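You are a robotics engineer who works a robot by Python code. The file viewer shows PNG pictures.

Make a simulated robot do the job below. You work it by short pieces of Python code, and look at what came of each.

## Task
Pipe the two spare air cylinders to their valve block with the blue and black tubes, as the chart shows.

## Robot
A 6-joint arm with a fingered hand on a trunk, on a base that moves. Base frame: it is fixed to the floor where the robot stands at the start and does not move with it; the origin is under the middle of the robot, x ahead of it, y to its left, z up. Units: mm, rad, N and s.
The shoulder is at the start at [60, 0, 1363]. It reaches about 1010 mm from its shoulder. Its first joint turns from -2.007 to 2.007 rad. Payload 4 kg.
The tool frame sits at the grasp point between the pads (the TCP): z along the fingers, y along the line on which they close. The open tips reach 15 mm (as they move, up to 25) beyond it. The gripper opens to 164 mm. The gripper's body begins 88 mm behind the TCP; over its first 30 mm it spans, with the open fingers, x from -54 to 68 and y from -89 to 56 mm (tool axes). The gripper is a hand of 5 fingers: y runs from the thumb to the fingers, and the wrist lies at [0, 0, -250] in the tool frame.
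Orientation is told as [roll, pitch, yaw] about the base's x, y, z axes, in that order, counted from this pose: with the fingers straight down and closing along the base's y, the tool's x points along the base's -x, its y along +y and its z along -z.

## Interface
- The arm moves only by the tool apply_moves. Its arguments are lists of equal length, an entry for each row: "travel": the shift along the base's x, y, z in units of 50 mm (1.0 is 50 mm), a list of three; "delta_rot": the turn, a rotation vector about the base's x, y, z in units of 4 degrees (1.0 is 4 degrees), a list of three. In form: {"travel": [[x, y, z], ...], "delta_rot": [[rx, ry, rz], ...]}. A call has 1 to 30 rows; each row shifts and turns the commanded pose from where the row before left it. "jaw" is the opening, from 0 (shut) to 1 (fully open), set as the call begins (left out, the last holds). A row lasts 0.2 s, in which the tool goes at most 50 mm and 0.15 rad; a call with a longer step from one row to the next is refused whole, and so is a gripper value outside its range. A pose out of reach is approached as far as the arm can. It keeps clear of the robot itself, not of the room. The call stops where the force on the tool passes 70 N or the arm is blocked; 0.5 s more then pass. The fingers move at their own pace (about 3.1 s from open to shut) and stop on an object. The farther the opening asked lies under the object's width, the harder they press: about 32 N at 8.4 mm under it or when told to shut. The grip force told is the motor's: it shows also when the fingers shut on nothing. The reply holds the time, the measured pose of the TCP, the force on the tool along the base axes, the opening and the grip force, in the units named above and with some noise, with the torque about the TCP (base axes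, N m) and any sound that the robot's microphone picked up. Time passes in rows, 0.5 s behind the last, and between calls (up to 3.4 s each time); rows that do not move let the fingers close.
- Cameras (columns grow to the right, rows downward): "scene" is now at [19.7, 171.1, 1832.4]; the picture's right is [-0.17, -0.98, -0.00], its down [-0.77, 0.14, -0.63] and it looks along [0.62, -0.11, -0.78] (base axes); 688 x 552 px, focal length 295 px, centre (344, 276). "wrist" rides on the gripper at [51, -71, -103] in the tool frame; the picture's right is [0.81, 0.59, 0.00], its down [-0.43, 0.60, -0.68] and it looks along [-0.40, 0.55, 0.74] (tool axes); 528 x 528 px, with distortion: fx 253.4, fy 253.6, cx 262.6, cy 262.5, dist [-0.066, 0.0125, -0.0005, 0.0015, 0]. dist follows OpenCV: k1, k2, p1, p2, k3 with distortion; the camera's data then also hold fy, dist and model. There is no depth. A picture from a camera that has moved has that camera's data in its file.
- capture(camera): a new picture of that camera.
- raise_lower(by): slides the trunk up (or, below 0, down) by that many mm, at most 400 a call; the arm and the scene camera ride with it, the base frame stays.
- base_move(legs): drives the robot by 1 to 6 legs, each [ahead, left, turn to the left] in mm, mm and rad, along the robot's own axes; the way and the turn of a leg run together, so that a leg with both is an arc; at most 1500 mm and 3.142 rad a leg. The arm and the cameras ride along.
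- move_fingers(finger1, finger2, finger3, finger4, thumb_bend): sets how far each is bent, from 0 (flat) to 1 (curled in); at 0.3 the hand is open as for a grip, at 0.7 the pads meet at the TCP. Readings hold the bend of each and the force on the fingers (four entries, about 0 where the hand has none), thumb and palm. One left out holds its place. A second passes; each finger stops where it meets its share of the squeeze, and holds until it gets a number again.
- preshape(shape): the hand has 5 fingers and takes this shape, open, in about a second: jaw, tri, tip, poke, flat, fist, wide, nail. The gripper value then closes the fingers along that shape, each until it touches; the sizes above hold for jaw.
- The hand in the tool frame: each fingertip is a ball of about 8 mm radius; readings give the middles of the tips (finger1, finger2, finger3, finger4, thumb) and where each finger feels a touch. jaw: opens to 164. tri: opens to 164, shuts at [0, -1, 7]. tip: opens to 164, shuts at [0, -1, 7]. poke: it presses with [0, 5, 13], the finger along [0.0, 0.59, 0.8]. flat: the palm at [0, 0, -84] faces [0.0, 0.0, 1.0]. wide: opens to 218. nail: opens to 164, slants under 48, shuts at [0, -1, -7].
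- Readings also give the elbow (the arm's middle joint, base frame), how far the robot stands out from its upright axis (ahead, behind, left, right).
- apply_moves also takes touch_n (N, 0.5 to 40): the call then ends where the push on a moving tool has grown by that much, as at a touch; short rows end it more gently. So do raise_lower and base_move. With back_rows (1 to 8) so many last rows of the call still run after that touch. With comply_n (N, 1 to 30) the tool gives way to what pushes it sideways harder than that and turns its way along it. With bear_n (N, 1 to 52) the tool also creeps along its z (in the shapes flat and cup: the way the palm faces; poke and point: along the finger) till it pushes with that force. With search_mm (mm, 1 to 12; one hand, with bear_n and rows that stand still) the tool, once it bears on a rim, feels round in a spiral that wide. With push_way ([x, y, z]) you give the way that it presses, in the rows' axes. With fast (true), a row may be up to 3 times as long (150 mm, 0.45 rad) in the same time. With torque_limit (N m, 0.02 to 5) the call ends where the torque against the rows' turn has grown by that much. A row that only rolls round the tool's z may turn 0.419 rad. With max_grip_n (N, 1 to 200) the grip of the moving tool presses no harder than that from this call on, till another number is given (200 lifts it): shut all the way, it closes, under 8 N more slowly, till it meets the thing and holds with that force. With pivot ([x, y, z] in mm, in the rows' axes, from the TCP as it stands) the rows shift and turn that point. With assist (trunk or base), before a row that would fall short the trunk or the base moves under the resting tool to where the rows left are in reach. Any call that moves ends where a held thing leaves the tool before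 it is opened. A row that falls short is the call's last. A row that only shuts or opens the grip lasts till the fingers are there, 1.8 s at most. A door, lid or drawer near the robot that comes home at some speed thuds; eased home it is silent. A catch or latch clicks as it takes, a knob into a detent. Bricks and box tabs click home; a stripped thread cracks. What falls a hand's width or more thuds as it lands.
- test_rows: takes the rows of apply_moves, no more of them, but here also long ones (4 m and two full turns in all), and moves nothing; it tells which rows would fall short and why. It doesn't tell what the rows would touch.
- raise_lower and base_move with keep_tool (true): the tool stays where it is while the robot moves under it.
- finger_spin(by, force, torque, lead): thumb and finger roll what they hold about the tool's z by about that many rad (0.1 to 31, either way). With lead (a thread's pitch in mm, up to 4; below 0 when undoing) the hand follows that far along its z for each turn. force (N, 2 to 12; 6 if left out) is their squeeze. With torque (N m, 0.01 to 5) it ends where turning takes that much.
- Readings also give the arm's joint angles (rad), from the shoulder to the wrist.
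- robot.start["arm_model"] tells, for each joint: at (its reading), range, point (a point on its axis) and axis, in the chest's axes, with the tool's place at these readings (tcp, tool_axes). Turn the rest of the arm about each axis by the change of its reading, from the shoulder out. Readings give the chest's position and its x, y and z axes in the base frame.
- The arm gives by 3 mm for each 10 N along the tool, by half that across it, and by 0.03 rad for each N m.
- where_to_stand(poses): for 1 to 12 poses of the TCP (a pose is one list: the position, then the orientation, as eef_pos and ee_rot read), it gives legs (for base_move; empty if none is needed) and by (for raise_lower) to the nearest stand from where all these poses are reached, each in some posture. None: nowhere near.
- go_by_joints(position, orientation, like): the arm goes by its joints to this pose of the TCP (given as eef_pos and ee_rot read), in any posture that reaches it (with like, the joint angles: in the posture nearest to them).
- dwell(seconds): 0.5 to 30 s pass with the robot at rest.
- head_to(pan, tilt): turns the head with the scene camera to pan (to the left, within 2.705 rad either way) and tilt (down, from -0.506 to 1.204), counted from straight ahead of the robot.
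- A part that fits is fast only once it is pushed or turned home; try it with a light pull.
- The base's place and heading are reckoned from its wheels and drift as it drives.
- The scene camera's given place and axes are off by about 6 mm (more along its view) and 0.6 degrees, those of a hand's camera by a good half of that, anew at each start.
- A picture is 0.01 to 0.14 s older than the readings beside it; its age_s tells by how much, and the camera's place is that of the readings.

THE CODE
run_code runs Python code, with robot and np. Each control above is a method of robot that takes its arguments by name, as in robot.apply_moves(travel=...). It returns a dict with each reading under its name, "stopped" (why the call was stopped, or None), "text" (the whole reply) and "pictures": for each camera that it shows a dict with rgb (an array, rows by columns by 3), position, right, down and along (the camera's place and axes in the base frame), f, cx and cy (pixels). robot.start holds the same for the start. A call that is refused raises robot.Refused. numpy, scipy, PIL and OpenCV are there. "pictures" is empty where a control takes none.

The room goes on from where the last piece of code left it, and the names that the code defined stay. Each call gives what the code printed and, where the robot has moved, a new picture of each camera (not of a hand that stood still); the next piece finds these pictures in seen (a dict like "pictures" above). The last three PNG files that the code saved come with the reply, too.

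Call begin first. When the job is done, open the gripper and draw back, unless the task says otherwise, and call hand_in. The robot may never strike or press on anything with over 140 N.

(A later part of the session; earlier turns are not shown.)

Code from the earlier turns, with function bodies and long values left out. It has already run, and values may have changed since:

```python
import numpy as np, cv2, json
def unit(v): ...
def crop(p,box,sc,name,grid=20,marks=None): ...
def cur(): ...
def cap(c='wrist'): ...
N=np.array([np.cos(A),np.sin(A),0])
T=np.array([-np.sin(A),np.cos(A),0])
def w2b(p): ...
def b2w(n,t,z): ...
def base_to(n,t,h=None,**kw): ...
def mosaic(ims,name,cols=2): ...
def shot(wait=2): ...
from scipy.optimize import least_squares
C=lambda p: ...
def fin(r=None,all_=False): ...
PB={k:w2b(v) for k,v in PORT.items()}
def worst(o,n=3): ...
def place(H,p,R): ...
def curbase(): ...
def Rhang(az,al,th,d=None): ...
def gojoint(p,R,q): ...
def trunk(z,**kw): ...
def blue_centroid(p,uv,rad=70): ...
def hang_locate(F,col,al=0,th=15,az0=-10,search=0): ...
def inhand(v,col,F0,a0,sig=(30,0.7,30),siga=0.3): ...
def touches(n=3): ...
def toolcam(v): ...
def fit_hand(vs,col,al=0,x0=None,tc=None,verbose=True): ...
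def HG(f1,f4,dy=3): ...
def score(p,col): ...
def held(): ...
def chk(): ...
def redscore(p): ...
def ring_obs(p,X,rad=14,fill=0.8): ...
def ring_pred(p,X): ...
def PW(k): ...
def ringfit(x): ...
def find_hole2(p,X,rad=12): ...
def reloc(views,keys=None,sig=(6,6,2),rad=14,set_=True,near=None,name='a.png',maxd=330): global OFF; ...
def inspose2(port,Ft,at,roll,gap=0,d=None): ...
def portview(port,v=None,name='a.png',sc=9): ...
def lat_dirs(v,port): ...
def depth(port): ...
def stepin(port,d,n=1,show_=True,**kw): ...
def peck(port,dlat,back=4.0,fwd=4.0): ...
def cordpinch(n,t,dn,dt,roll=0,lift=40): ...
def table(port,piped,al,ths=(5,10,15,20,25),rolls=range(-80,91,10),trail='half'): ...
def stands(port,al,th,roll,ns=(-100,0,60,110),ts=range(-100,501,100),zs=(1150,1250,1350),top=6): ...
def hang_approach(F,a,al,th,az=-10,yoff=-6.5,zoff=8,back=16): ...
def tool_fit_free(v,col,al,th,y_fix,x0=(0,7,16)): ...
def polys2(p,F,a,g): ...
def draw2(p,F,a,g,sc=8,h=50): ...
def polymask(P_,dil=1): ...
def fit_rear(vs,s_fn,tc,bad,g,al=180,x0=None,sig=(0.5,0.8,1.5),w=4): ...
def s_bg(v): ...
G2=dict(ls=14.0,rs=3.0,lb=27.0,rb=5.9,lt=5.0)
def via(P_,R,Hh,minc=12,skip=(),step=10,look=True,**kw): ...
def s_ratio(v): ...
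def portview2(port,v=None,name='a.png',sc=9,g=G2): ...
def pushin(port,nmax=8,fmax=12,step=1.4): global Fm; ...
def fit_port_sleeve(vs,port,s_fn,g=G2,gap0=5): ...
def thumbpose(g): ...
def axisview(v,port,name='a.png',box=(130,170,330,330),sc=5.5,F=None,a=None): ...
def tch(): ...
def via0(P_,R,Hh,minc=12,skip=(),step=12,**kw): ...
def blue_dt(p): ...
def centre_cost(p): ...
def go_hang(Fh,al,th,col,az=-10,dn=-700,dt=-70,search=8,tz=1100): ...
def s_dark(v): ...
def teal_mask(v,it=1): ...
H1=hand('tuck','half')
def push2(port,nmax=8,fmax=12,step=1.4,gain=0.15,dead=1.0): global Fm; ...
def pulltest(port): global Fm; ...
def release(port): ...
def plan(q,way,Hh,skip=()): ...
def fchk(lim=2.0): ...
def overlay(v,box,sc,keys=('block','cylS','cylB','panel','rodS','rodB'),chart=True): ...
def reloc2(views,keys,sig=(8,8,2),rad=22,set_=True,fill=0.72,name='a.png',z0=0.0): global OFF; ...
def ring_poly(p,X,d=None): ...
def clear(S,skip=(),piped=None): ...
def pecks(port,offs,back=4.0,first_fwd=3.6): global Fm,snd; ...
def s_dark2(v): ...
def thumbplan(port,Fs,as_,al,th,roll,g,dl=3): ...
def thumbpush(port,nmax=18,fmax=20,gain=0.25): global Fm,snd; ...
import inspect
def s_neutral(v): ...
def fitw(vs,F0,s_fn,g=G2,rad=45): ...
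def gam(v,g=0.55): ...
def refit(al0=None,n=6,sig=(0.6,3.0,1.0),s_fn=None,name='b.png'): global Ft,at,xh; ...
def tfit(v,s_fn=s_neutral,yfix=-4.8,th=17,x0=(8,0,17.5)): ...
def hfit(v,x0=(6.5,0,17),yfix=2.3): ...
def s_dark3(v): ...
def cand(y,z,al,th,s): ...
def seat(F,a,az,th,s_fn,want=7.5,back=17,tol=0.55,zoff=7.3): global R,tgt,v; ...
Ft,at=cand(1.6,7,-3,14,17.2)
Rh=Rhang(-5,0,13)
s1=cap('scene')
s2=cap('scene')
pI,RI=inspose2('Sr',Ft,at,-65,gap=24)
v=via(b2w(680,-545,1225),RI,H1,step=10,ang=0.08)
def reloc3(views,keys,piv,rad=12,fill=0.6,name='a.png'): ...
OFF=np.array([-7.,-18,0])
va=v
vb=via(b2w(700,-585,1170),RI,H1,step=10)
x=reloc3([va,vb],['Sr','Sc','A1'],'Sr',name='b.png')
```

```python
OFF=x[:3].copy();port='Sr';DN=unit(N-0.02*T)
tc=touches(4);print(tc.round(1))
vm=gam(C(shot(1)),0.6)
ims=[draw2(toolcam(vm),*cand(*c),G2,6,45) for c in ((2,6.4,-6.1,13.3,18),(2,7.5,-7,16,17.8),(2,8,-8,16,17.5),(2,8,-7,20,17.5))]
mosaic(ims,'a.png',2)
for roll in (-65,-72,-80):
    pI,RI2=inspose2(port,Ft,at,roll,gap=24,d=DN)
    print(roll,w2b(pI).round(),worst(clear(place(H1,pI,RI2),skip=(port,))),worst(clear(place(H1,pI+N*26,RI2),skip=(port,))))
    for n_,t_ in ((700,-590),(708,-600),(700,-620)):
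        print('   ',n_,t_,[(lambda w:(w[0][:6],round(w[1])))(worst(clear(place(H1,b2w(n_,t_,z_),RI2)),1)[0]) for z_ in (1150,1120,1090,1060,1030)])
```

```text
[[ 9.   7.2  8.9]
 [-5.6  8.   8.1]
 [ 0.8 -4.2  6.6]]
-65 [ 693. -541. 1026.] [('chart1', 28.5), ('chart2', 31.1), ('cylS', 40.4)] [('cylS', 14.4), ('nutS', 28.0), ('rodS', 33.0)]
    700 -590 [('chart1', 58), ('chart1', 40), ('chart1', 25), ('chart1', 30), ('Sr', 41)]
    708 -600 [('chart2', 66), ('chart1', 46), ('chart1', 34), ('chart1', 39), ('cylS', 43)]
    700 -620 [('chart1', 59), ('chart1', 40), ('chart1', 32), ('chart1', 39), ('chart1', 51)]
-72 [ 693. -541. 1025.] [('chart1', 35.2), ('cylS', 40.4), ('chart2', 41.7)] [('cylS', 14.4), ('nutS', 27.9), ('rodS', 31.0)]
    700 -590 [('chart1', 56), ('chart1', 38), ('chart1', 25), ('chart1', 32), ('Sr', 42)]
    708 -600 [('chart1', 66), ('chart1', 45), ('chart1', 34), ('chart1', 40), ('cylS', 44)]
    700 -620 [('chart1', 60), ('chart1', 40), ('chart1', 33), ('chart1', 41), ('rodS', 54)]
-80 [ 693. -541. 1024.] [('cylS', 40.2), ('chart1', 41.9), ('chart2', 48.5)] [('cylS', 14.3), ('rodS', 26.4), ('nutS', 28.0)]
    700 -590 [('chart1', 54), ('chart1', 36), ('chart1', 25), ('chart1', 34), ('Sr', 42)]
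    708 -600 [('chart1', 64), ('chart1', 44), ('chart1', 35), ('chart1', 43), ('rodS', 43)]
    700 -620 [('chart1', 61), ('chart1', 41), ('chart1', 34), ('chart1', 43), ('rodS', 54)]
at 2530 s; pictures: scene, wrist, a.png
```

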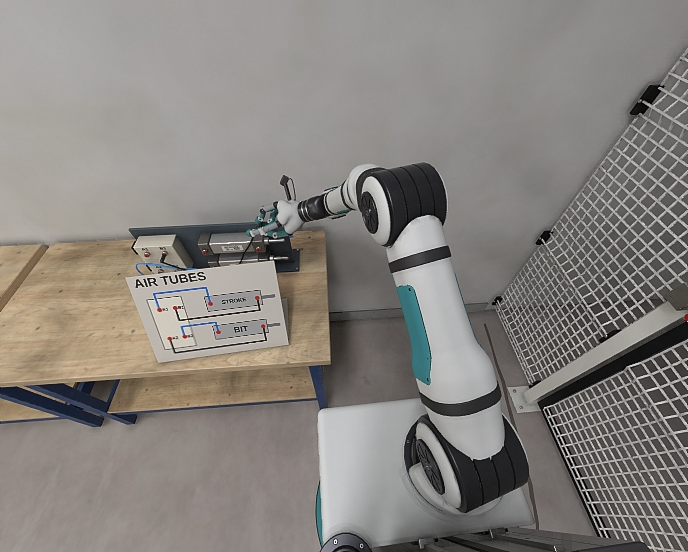

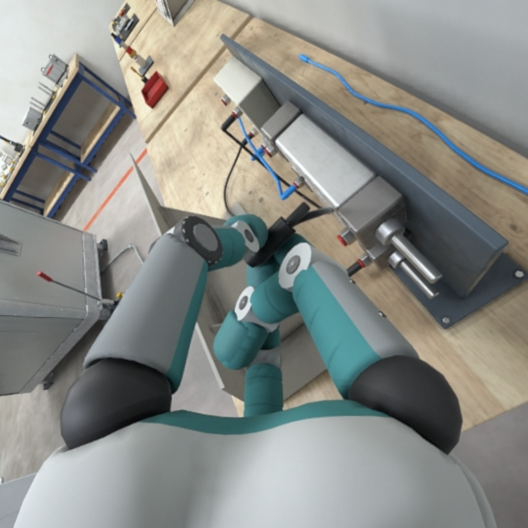

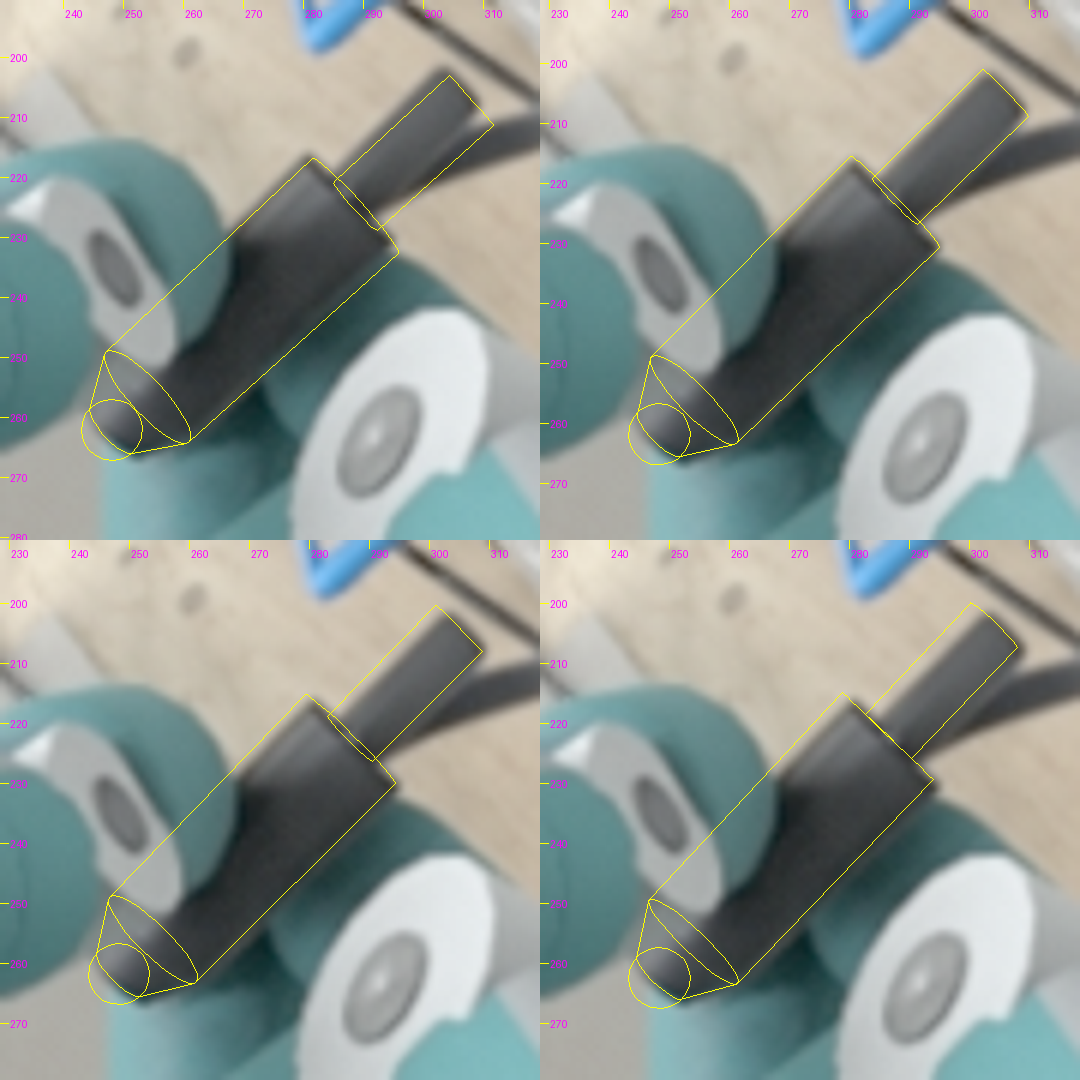

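```python
Ft,at=cand(2,7.5,-6,17.5,17.8);xh=np.array([2,7.5,-6,17.5,17.8])
ROLL=-72
pI,RI=inspose2(port,Ft,at,ROLL,gap=24,d=DN)
via(b2w(708,-610,1150),RI,H1,step=10,look=False)
vc=via(b2w(708,-612,1085),RI,H1,step=10);fin()
vd=via(b2w(700,-605,1035),RI,H1,step=10);fin()
mosaic([crop(vc,(150,60,450,360),2.5,None,20),crop(vd,(150,60,450,360),2.5,None,20)],'a.png',2)
```

```text
q [-0.17  0.87  0.    1.55 -1.38 -1.01 -2.38] margin 0.41 jump 0.02 [('chart1', 64.0), ('chart2', 64.0), ('panel', 96.2)]
  q [-0.17  1.    0.    1.5  -1.33 -1.02 -2.48] margin 0.39 jump 0.01 [('chart1', 34.5), ('chart2', 34.5), ('rodS', 60.6)]
t 2534.7 bend [1.0, 0.65, 0.65, 0.45, 0.69] ff [0.0, 8.6, 5.7, 0.0, 15.9, 0.0] tips [[8.7, 11.6, 9.1], [-8.4, 12.3, 10.5], [-0.5, -10.0, 5.9]] ['touch: [-, [9.5, 6.0, 9.6], [-7.2, 8.0, 6.6], -, [0.7, -4.7, 6.3]]'] F [-0.2 -0.2 -0.4] 
  q [-0.18  1.1   0.    1.47 -1.28 -1.03 -2.56] margin 0.38 jump 0.01 [('chart1', 33.2), ('chart2', 33.2), ('rodS', 52.4)]
t 2537.1 bend [1.0, 0.65, 0.65, 0.45, 0.69] ff [0.0, 8.7, 6.6, 0.0, 15.9, 0.0] tips [[8.7, 11.6, 9.1], [-8.4, 12.3, 10.5], [-0.5, -10.0, 5.9]] ['touch: [-, [9.1, 7.4, 9.4], [-7.4, 8.1, 7.1], -, [0.9, -4.2, 6.5]]'] F [ 0.1  0.1 -0.1]
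at 2537 s; pictures: scene, wrist, a.png
```

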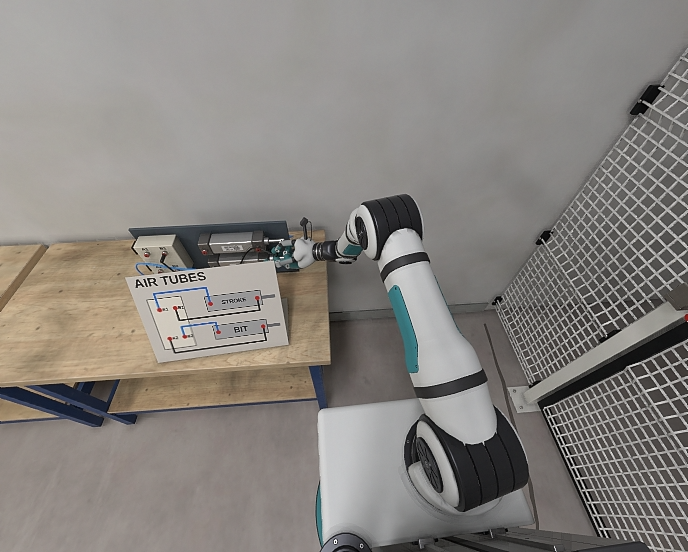

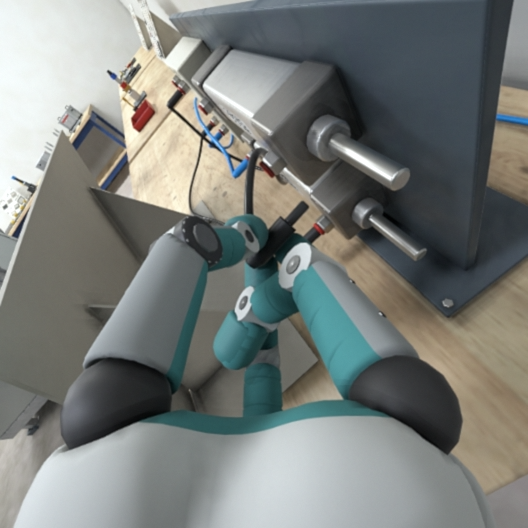

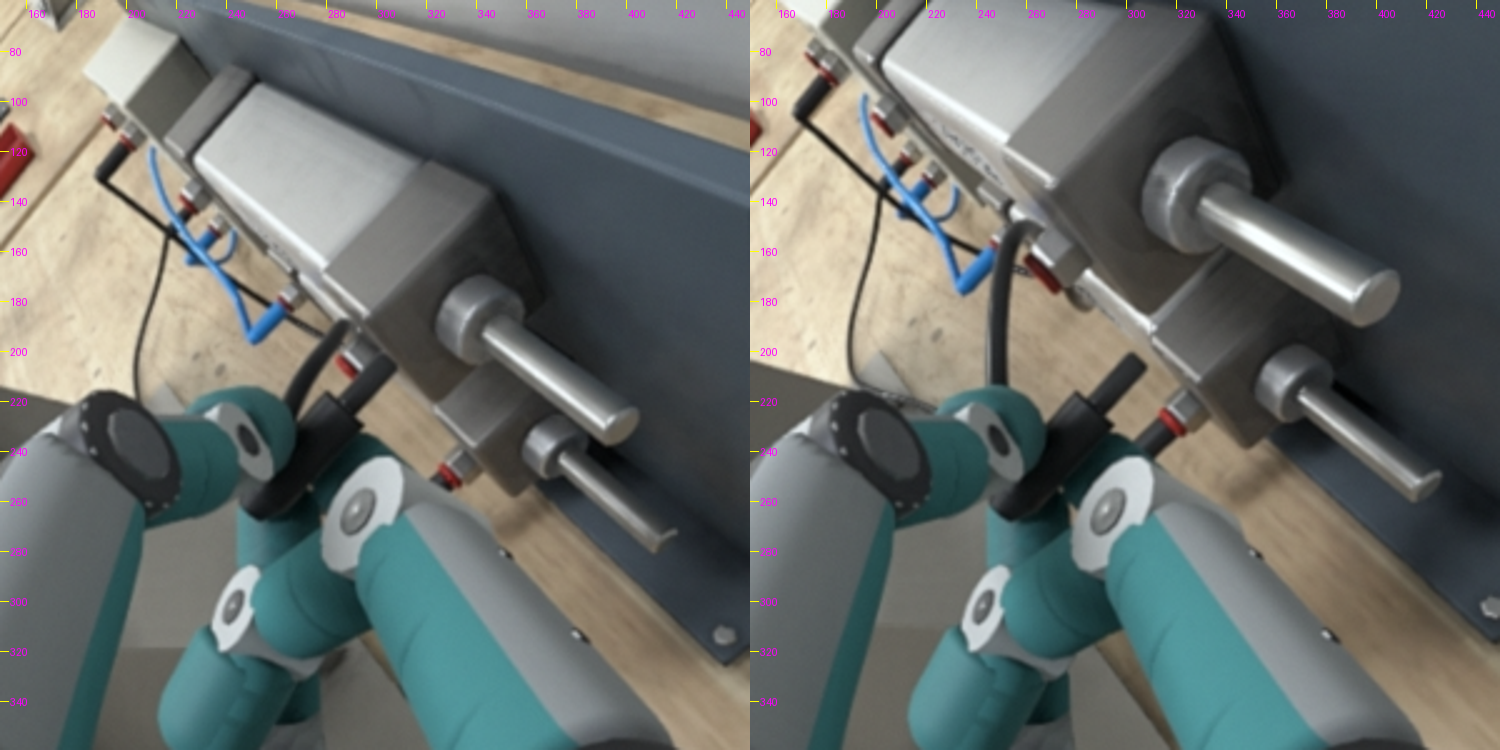

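```python
ve=via(b2w(680,-570,1030),RI,H1,step=8,skip=(port,))
Rx=inspose2(port,Ft,at,-58,gap=24,d=DN)[1]
reloc2([vb,vc,vd,ve],[port],sig=(3,3,2),fill=0.62,rad=14,name=None)
pI,RI=inspose2(port,Ft,at,ROLL,gap=27,d=DN)
vf=via(pI,RI,H1,step=6,skip=(port,))
reloc2([vc,vd,ve,vf],[port],sig=(3,3,2),fill=0.62,rad=14,name='b.png')
v,im=portview2(port,gam(vf,0.7));los,perp=lat_dirs(v,port);print(depth(port),w2b(los),w2b(perp));fin()
```

```text
q [-0.25  1.09  0.    1.51 -1.2  -1.01 -2.61] margin 0.38 jump 0.01 [('chart1', 23.4), ('chart2', 34.6), ('gusR', 46.5)]
offset [ -8.7 -21.7   1.1] sd [0.6 1.3 1.4] [(0, 'Sr', 0.8, [-0.4, -0.2]), (3, 'Sr', 0.77, [0.7, 0.3])]
  q [-0.29  1.13  0.    1.43 -1.18 -0.98 -2.57] margin 0.4 jump 0.01 [('chart1', 23.0), ('chart2', 34.3), ('cylS', 44.2)]
offset [ -8.5 -20.6   0.6] sd [0.7 1.8 1.6] [(2, 'Sr', 0.77, [0.3, -0.0]), (3, 'Sr', 0.97, [-0.2, 0.2])]
[-12.07  -1.06   1.57] [-0.    0.68 -0.73] [0.   0.73 0.68]
t 2544.0 bend [1.0, 0.65, 0.65, 0.45, 0.69] ff [0.1, 8.7, 6.1, 0.0, 15.9, 0.1] tips [[8.7, 11.6, 9.1], [-8.4, 12.3, 10.5], [-0.5, -10.0, 5.9]] ['touch: [-, [9.3, 7.0, 8.9], [-6.6, 8.9, 7.4], -, [0.8, -4.1, 6.3]]'] F [-0.3 -0.2  0.4]
at 2544 s; pictures: scene, wrist, b.png, a.png
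```

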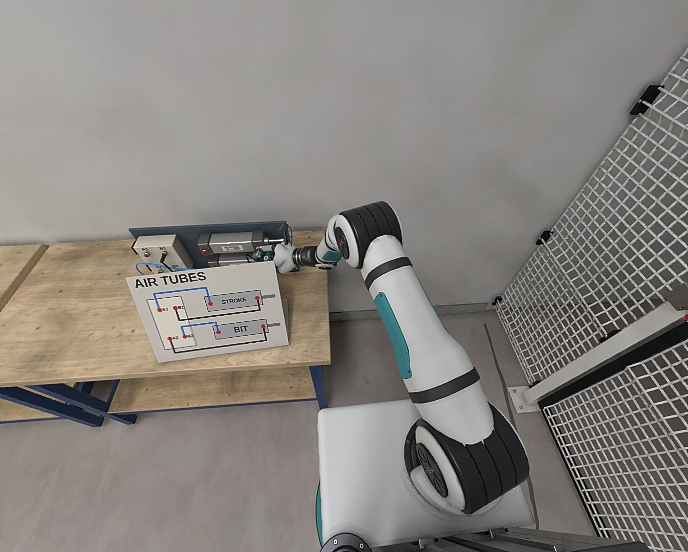

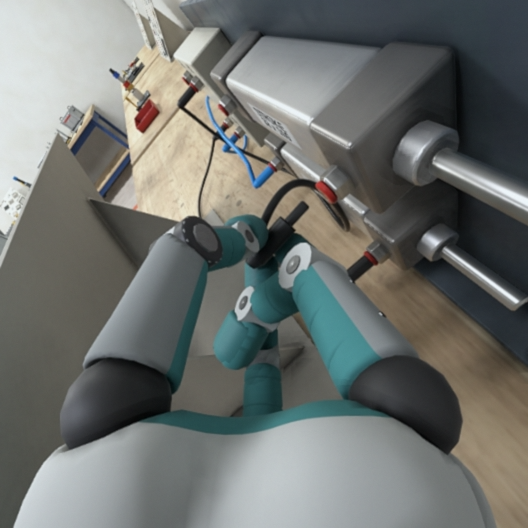

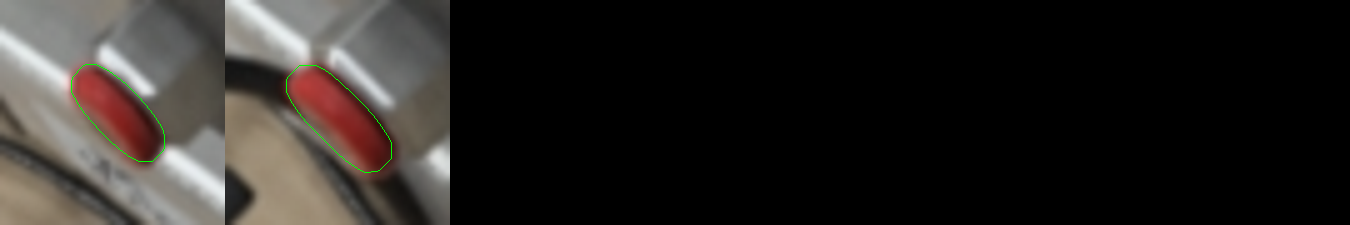

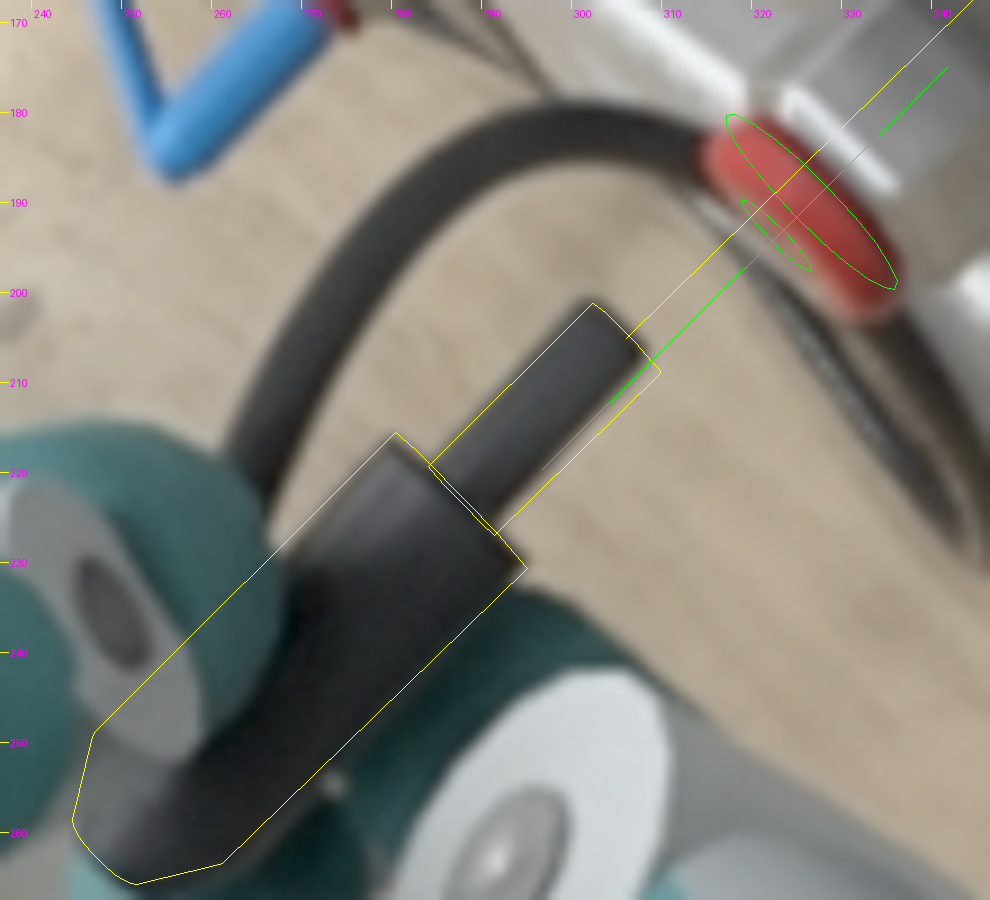

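```python
Ft,at=cand(2,7.5,-6,19.3,17.8)
Fm,snd,r=stepin(port,-perp*2.2+los*2.0+DN*6.5,3)
v,im=portview2(port,gam(C(shot(2)),0.7));fin()
```

```text
tip [-4.3 -0.3 -1.6] F [-0.1 -0.4  0.2] lat(los,perp) [-0.4 -0.1] ff [8.7, 6.2, 15.9]  
t 2546.0 bend [1.0, 0.65, 0.65, 0.45, 0.69] ff [0.0, 8.8, 6.1, 0.1, 15.9, 0.0] tips [[8.7, 11.6, 9.1], [-8.4, 12.3, 10.5], [-0.5, -10.0, 5.9]] ['touch: [-, [9.3, 6.8, 9.0], [-6.5, 8.3, 7.3], -, [1.3, -3.8, 6.2]]'] F [-0.3  0.   0.1]
at 2546 s; pictures: scene, wrist, a.png
```

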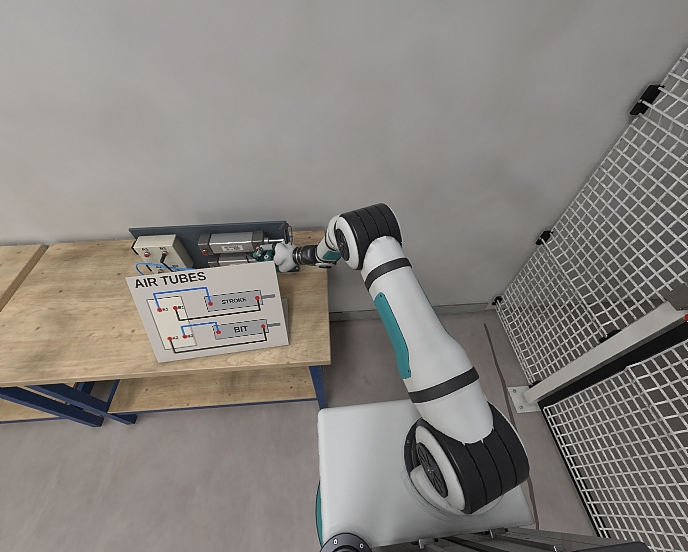

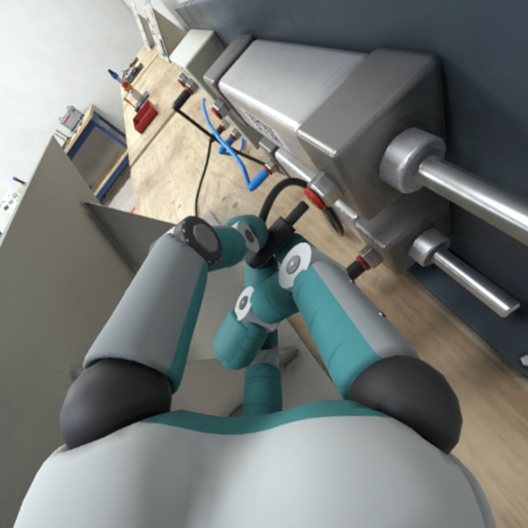

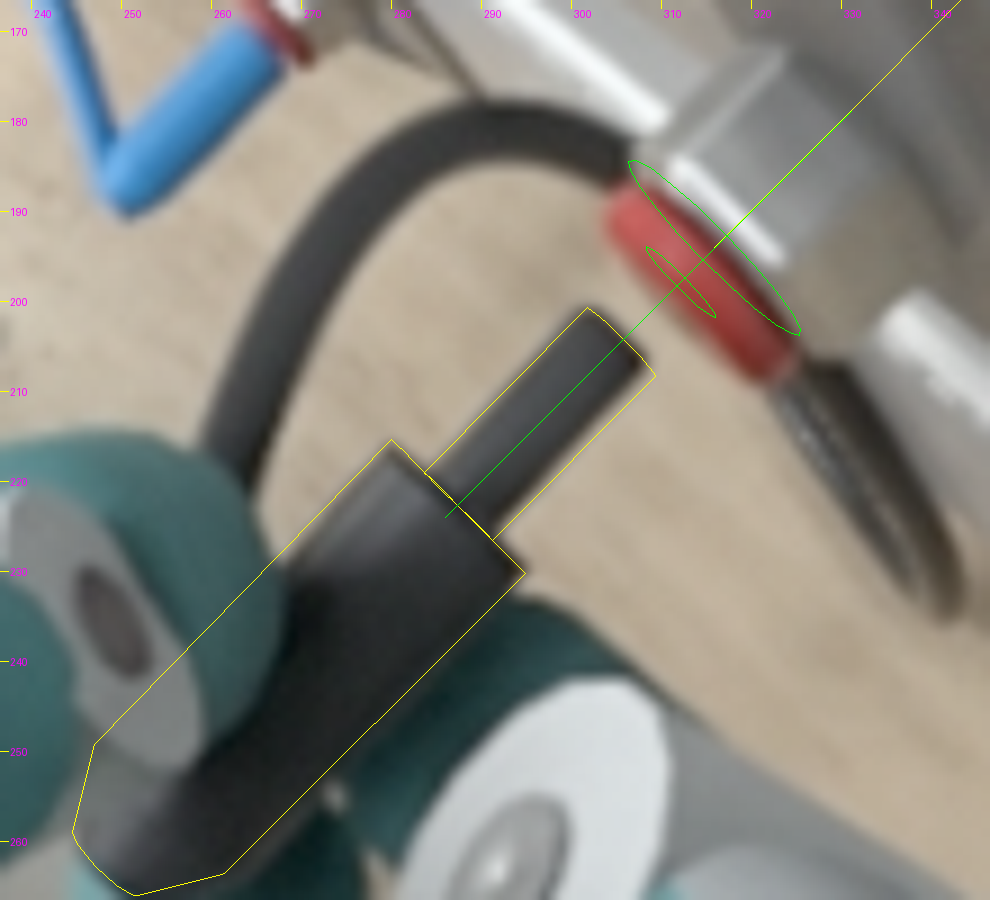

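```python
Fm,snd,r=stepin(port,-perp*0.75+DN*1.5)
for i in range(6):
    Fm,snd,r=stepin(port,DN*1.4)
    if abs(Fm[0])>2.5: break
v,im=portview2(port,gam(C(shot(1)),0.7))
```

```text
tip [-3.6 -0.7 -1.8] F [-0.2 -0.7 -0.2] lat(los,perp) [-0.3 -0.6] ff [8.8, 6.2, 15.8]  
tip [-3.  -0.5 -1.4] F [-0.3 -0.3 -0.1] lat(los,perp) [-0.1 -0.3] ff [8.5, 6.2, 15.8]  
tip [-2.7 -0.5 -1.8] F [-2.3 -0.2  0.4] lat(los,perp) [-0.5  0.1] ff [8.4, 6.7, 16.3]  
tip [-2.1 -0.7 -1.1] F [-5.6  0.2  0.7] lat(los,perp) [-0.4  0.6] ff [8.2, 6.9, 16.7]
at 2551 s; pictures: scene, wrist, a.png
```

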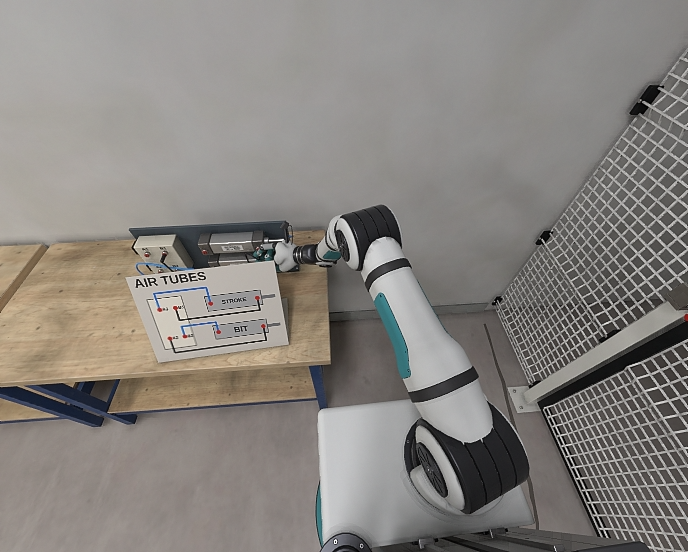

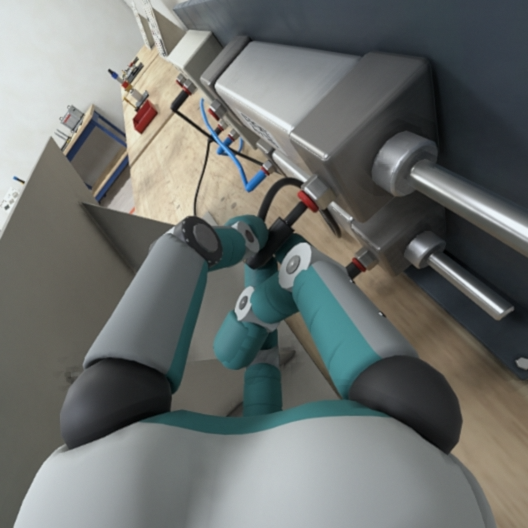

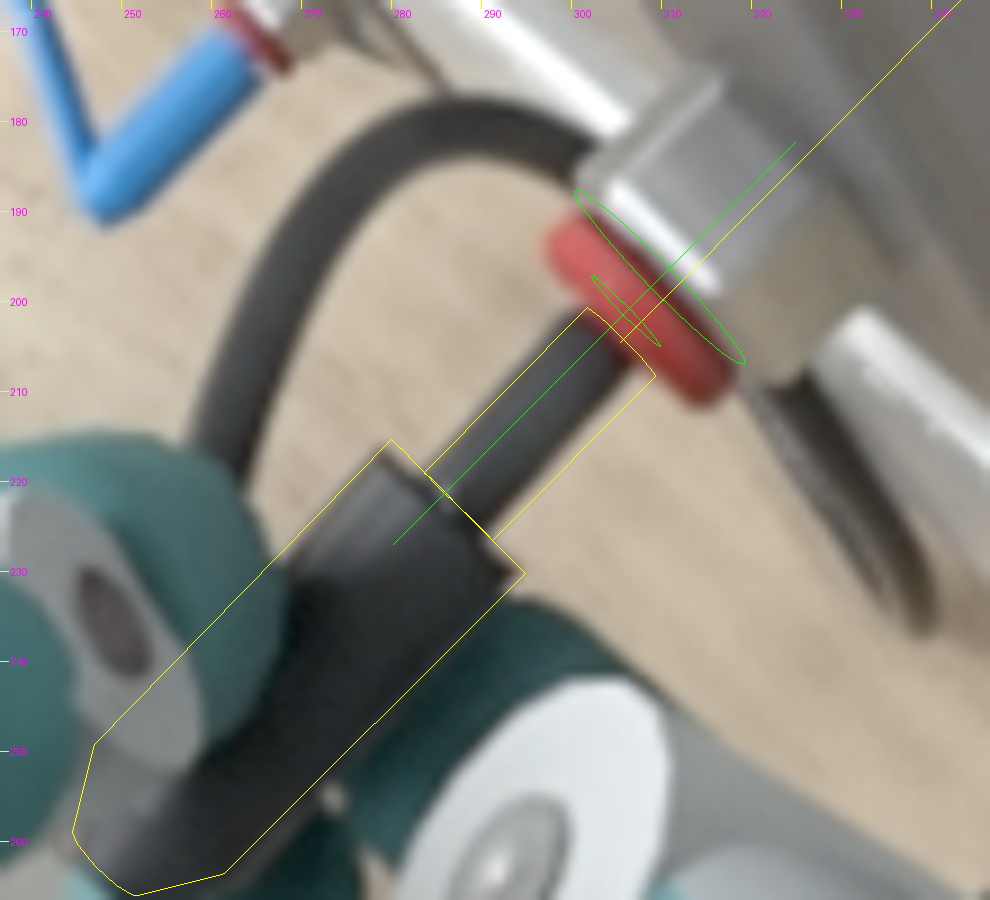

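```python
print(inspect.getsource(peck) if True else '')
pecks(port,[(2,-0.2),(-2,-0.2),(4,-0.2),(-4,-0.2)],back=4.0,first_fwd=3.6)
v,im=portview2(port,gam(C(shot(1)),0.7));fin()
```

```text
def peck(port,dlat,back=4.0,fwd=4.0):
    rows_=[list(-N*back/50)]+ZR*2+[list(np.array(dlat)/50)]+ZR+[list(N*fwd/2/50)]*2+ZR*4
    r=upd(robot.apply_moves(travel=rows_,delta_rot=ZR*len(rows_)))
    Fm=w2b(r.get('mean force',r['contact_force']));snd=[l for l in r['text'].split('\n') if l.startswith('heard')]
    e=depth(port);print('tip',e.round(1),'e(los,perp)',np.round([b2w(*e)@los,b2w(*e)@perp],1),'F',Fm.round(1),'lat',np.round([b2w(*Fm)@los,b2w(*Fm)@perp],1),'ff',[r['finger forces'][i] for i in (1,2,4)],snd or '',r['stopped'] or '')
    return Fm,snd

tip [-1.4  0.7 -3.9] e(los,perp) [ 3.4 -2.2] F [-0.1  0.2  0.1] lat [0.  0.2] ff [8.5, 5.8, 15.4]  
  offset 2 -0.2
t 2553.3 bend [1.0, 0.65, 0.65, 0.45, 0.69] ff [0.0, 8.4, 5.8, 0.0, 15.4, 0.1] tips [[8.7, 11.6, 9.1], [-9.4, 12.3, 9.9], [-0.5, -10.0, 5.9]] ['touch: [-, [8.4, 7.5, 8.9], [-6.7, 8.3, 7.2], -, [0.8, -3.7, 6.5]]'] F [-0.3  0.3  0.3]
at 2553 s; pictures: scene, wrist, a.png
```

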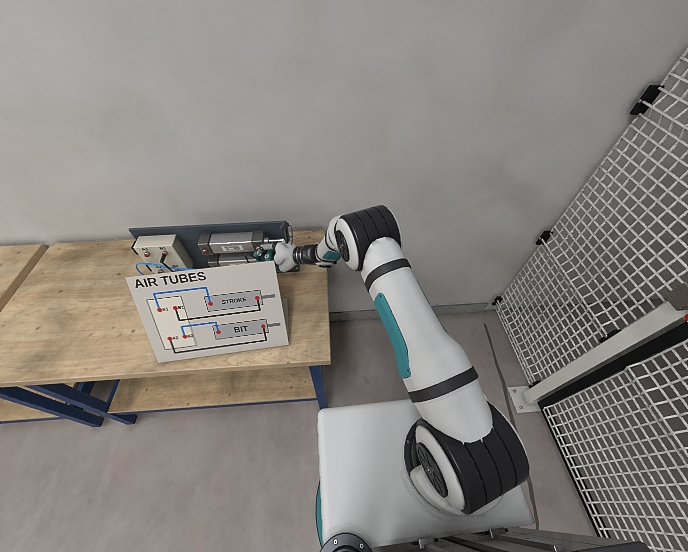

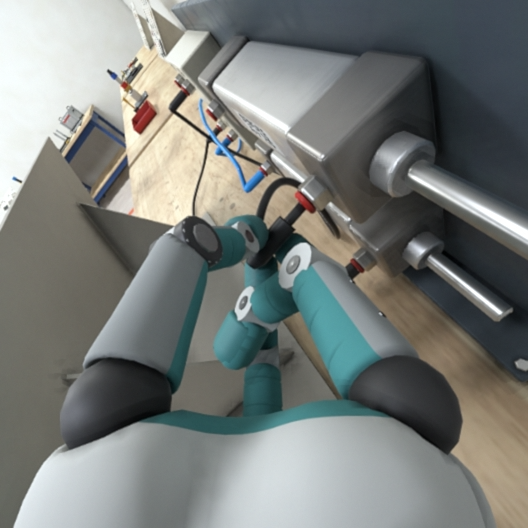

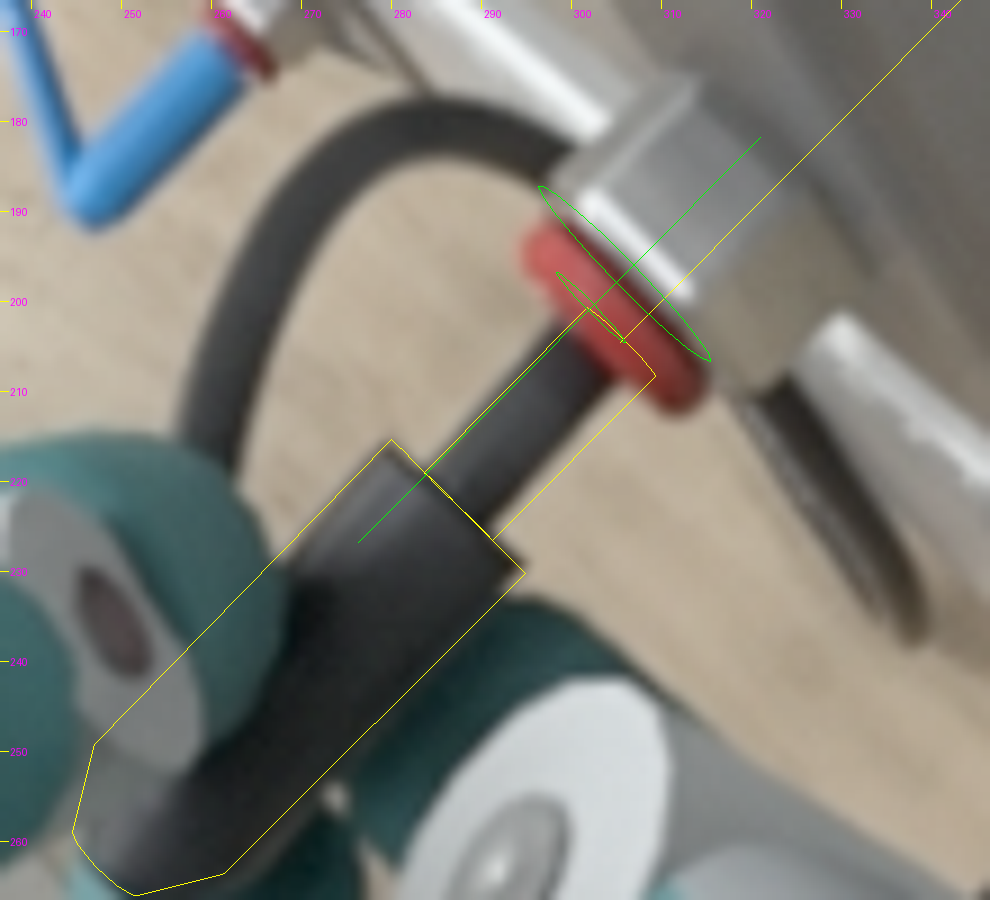

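```python
snd=push2(port,nmax=12,fmax=13,step=1.4,gain=0.25,dead=0.5)
v,im=portview2(port,gam(C(shot(1)),0.7));fin()
```

```text
tip [ 1.2  0.2 -4.1] F [-2.  -0.   0.3] lat(los,perp) [-0.2  0.2] ff [8.2, 6.2, 16.0]  
tip [ 1.  -0.7 -3. ] F [-3.6 -0.2 -0. ] lat(los,perp) [-0.1 -0.1] ff [8.5, 6.3, 16.0]  
tip [ 3.1  1.  -3.7] F [-5.3 -0.1  0.4] lat(los,perp) [-0.4  0.2] ff [8.5, 6.7, 16.5]  
tip [ 3.4  1.1 -3.9] F [-6.2  0.1  0.9] lat(los,perp) [-0.6  0.7] ff [8.2, 6.8, 16.9]  
tip [ 5.   0.1 -3.2] F [-5.2  0.2  0.7] lat(los,perp) [-0.3  0.6] ff [8.2, 6.5, 16.6]  
tip [ 5.5  0.6 -3.5] F [-7.8  0.4  1.3] lat(los,perp) [-0.7  1.2] ff [8.1, 6.8, 17.7]  
tip [ 7.2  0.8 -3.7] F [-9.4  0.5  0.9] lat(los,perp) [-0.4  1. ] ff [8.4, 6.9, 17.3]  
tip [ 7.1  1.  -3.8] F [-10.7   0.2   1.6] lat(los,perp) [-1.1  1.2] ff [8.4, 6.9, 18.0]  
tip [ 8.5  0.9 -2.7] F [-12.    0.    0.9] lat(los,perp) [-0.7  0.7] ff [8.5, 6.8, 17.6]  
tip [ 9.   0.8 -2.5] F [-13.5   0.5   1.5] lat(los,perp) [-0.8  1.4] ff [8.8, 6.9, 17.8]  
t 2564.6 bend [1.0, 0.65, 0.64, 0.45, 0.69] ff [0.0, 8.9, 6.9, 0.1, 17.7, 0.1] tips [[8.4, 12.3, 8.9], [-11.3, 12.0, 10.4], [-0.5, -10.0, 5.9]] ['touch: [-, [6.8, 7.6, 8.8], [-8.4, 8.0, 7.5], -, [-0.1, -3.2, 5.7]]'] F [-13.9   0.1   1.2]
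at 2565 s; pictures: scene, wrist, a.png
```

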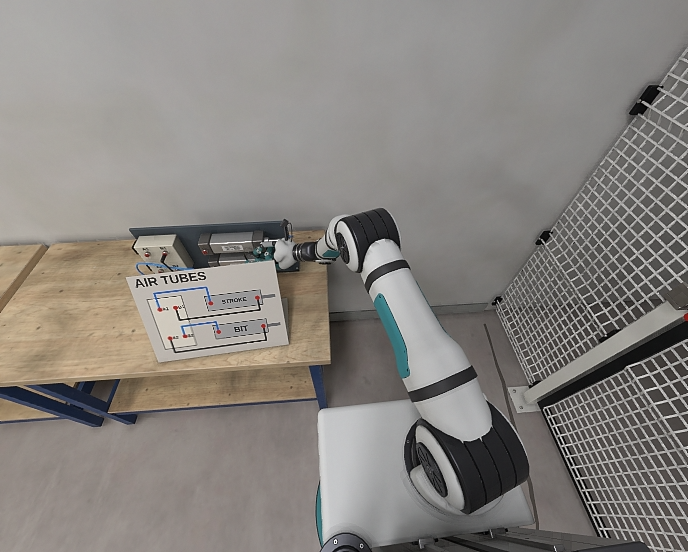

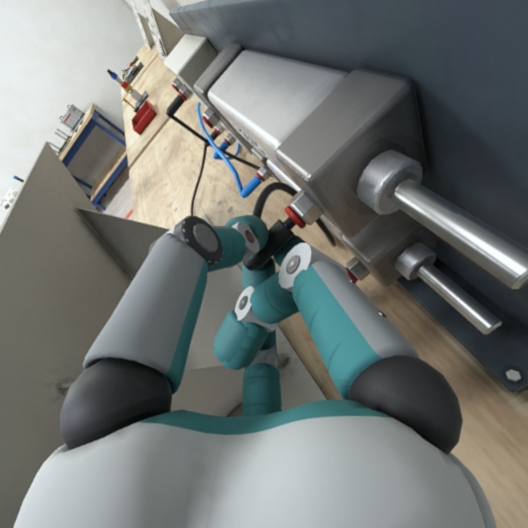

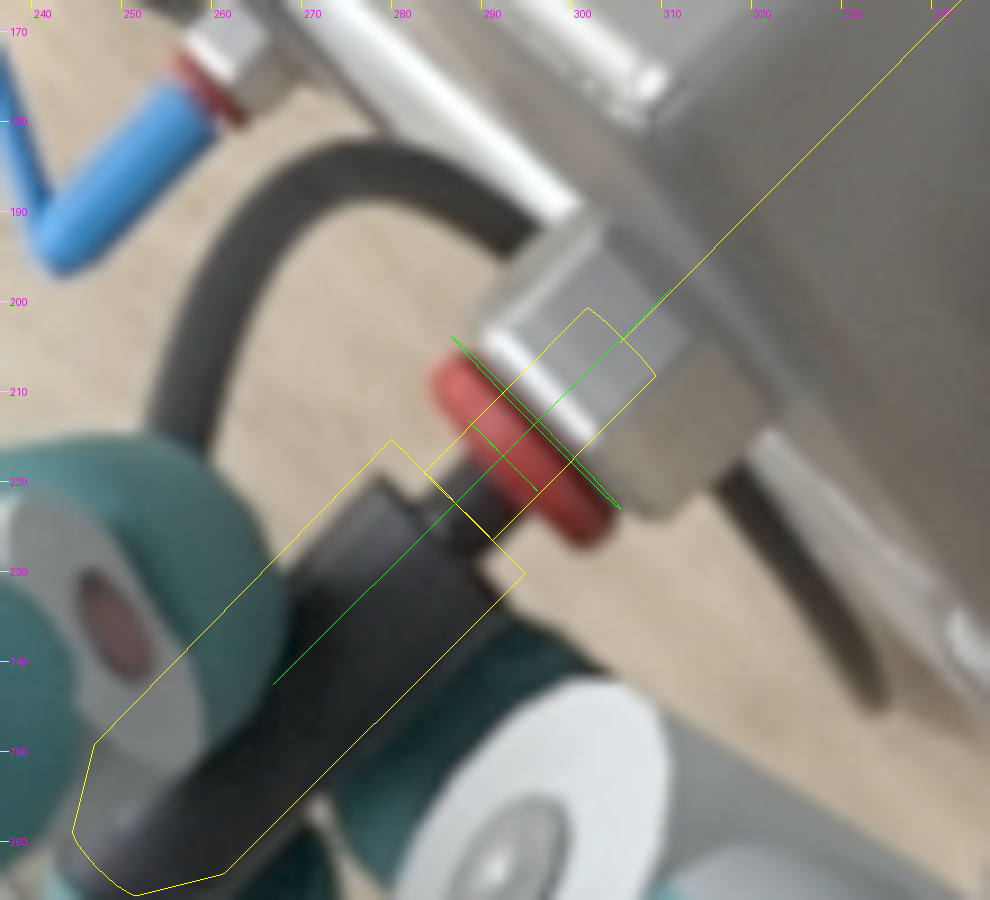

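```python
Fm,snd,r=stepin(port,(perp*0.5-los*0.3)+N*0.4)
if not snd: snd=push2(port,nmax=5,fmax=17.5,step=1.0,gain=0.25,dead=0.5)
v,im=portview2(port,gam(C(shot(1)),0.7));fin()
```

```text
tip [ 8.4  2.3 -1.9] F [-13.6   0.8   0.8] lat(los,perp) [-0.1  1.1] ff [8.9, 7.0, 17.4]  
tip [ 8.9  2.5 -2.4] F [-14.9   0.2   1.6] lat(los,perp) [-1.   1.3] ff [8.6, 7.0, 18.4]  
tip [10.9  1.7 -1.1] F [-15.6   0.8   1.7] lat(los,perp) [-0.7  1.7] ff [8.9, 6.9, 17.8]  
tip [12.3  1.  -1.1] F [-13.2   0.7   0.7] lat(los,perp) [0. 1.] ff [9.3, 6.7, 16.8] ['heard: snap'] 
t 2569.4 bend [1.0, 0.65, 0.64, 0.45, 0.69] ff [0.0, 9.2, 6.6, 0.1, 16.8, 0.0] tips [[6.7, 12.8, 8.8], [-12.0, 12.0, 9.5], [-0.4, -8.4, 5.5]] ['touch: [-, [7.3, 7.5, 8.6], [-9.1, 8.2, 7.0], -, [-0.4, -4.4, 6.3]]'] F [-12.8   0.4   0.6]
at 2569 s; pictures: scene, wrist, a.png
```

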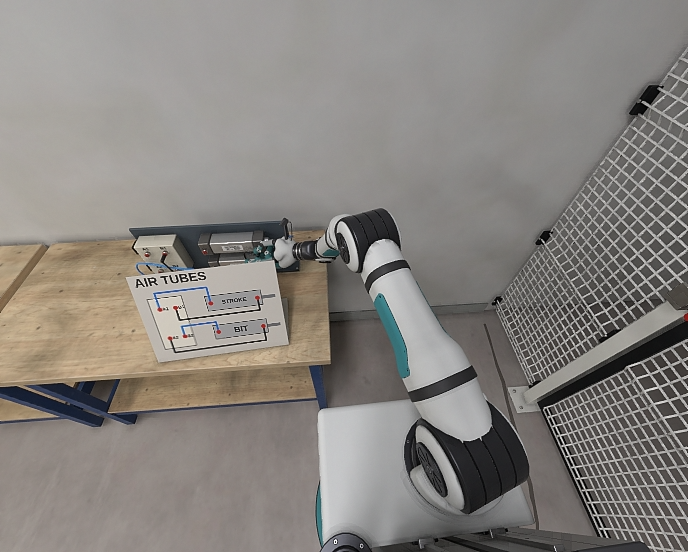

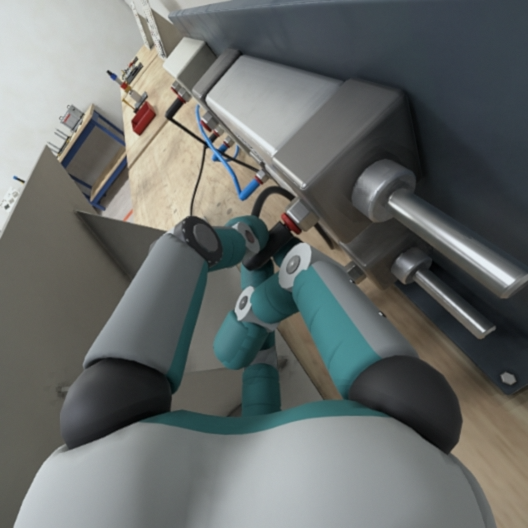

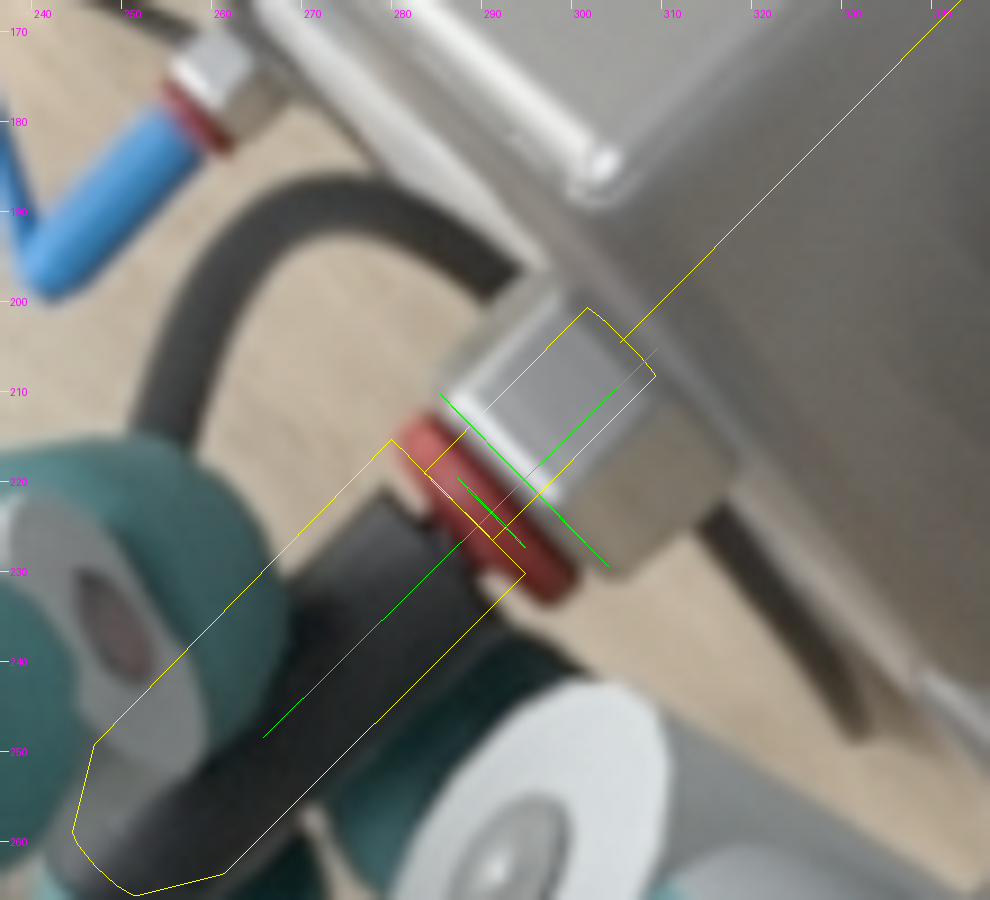

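```python
im0=im
snd=push2(port,nmax=3,fmax=16,step=1.0,gain=0.25,dead=0.5)
v,im=portview2(port,gam(C(shot(1)),0.7));fin()
```

```text
tip [15.1  0.7 -1.3] F [-12.5   0.5   0.8] lat(los,perp) [-0.2  0.9] ff [9.3, 6.5, 17.0]  
tip [15.4  0.9 -1.4] F [-13.8   0.7   1.4] lat(los,perp) [-0.5  1.4] ff [9.3, 6.8, 17.2]  
tip [15.7  1.1 -1.4] F [-15.4   0.3   1.1] lat(los,perp) [-0.6  1. ] ff [9.2, 6.9, 17.7]  
t 2573.0 bend [1.0, 0.65, 0.64, 0.45, 0.69] ff [0.0, 9.2, 6.9, 0.1, 17.5, 0.0] tips [[6.7, 12.8, 8.8], [-12.0, 12.0, 9.5], [-0.4, -8.4, 5.5]] ['touch: [-, [7.3, 7.4, 7.9], [-10.0, 7.9, 6.8], -, [-0.9, -3.9, 6.3]]'] F [-15.1  -0.2   1.6]
at 2573 s; pictures: scene, wrist, a.png
```

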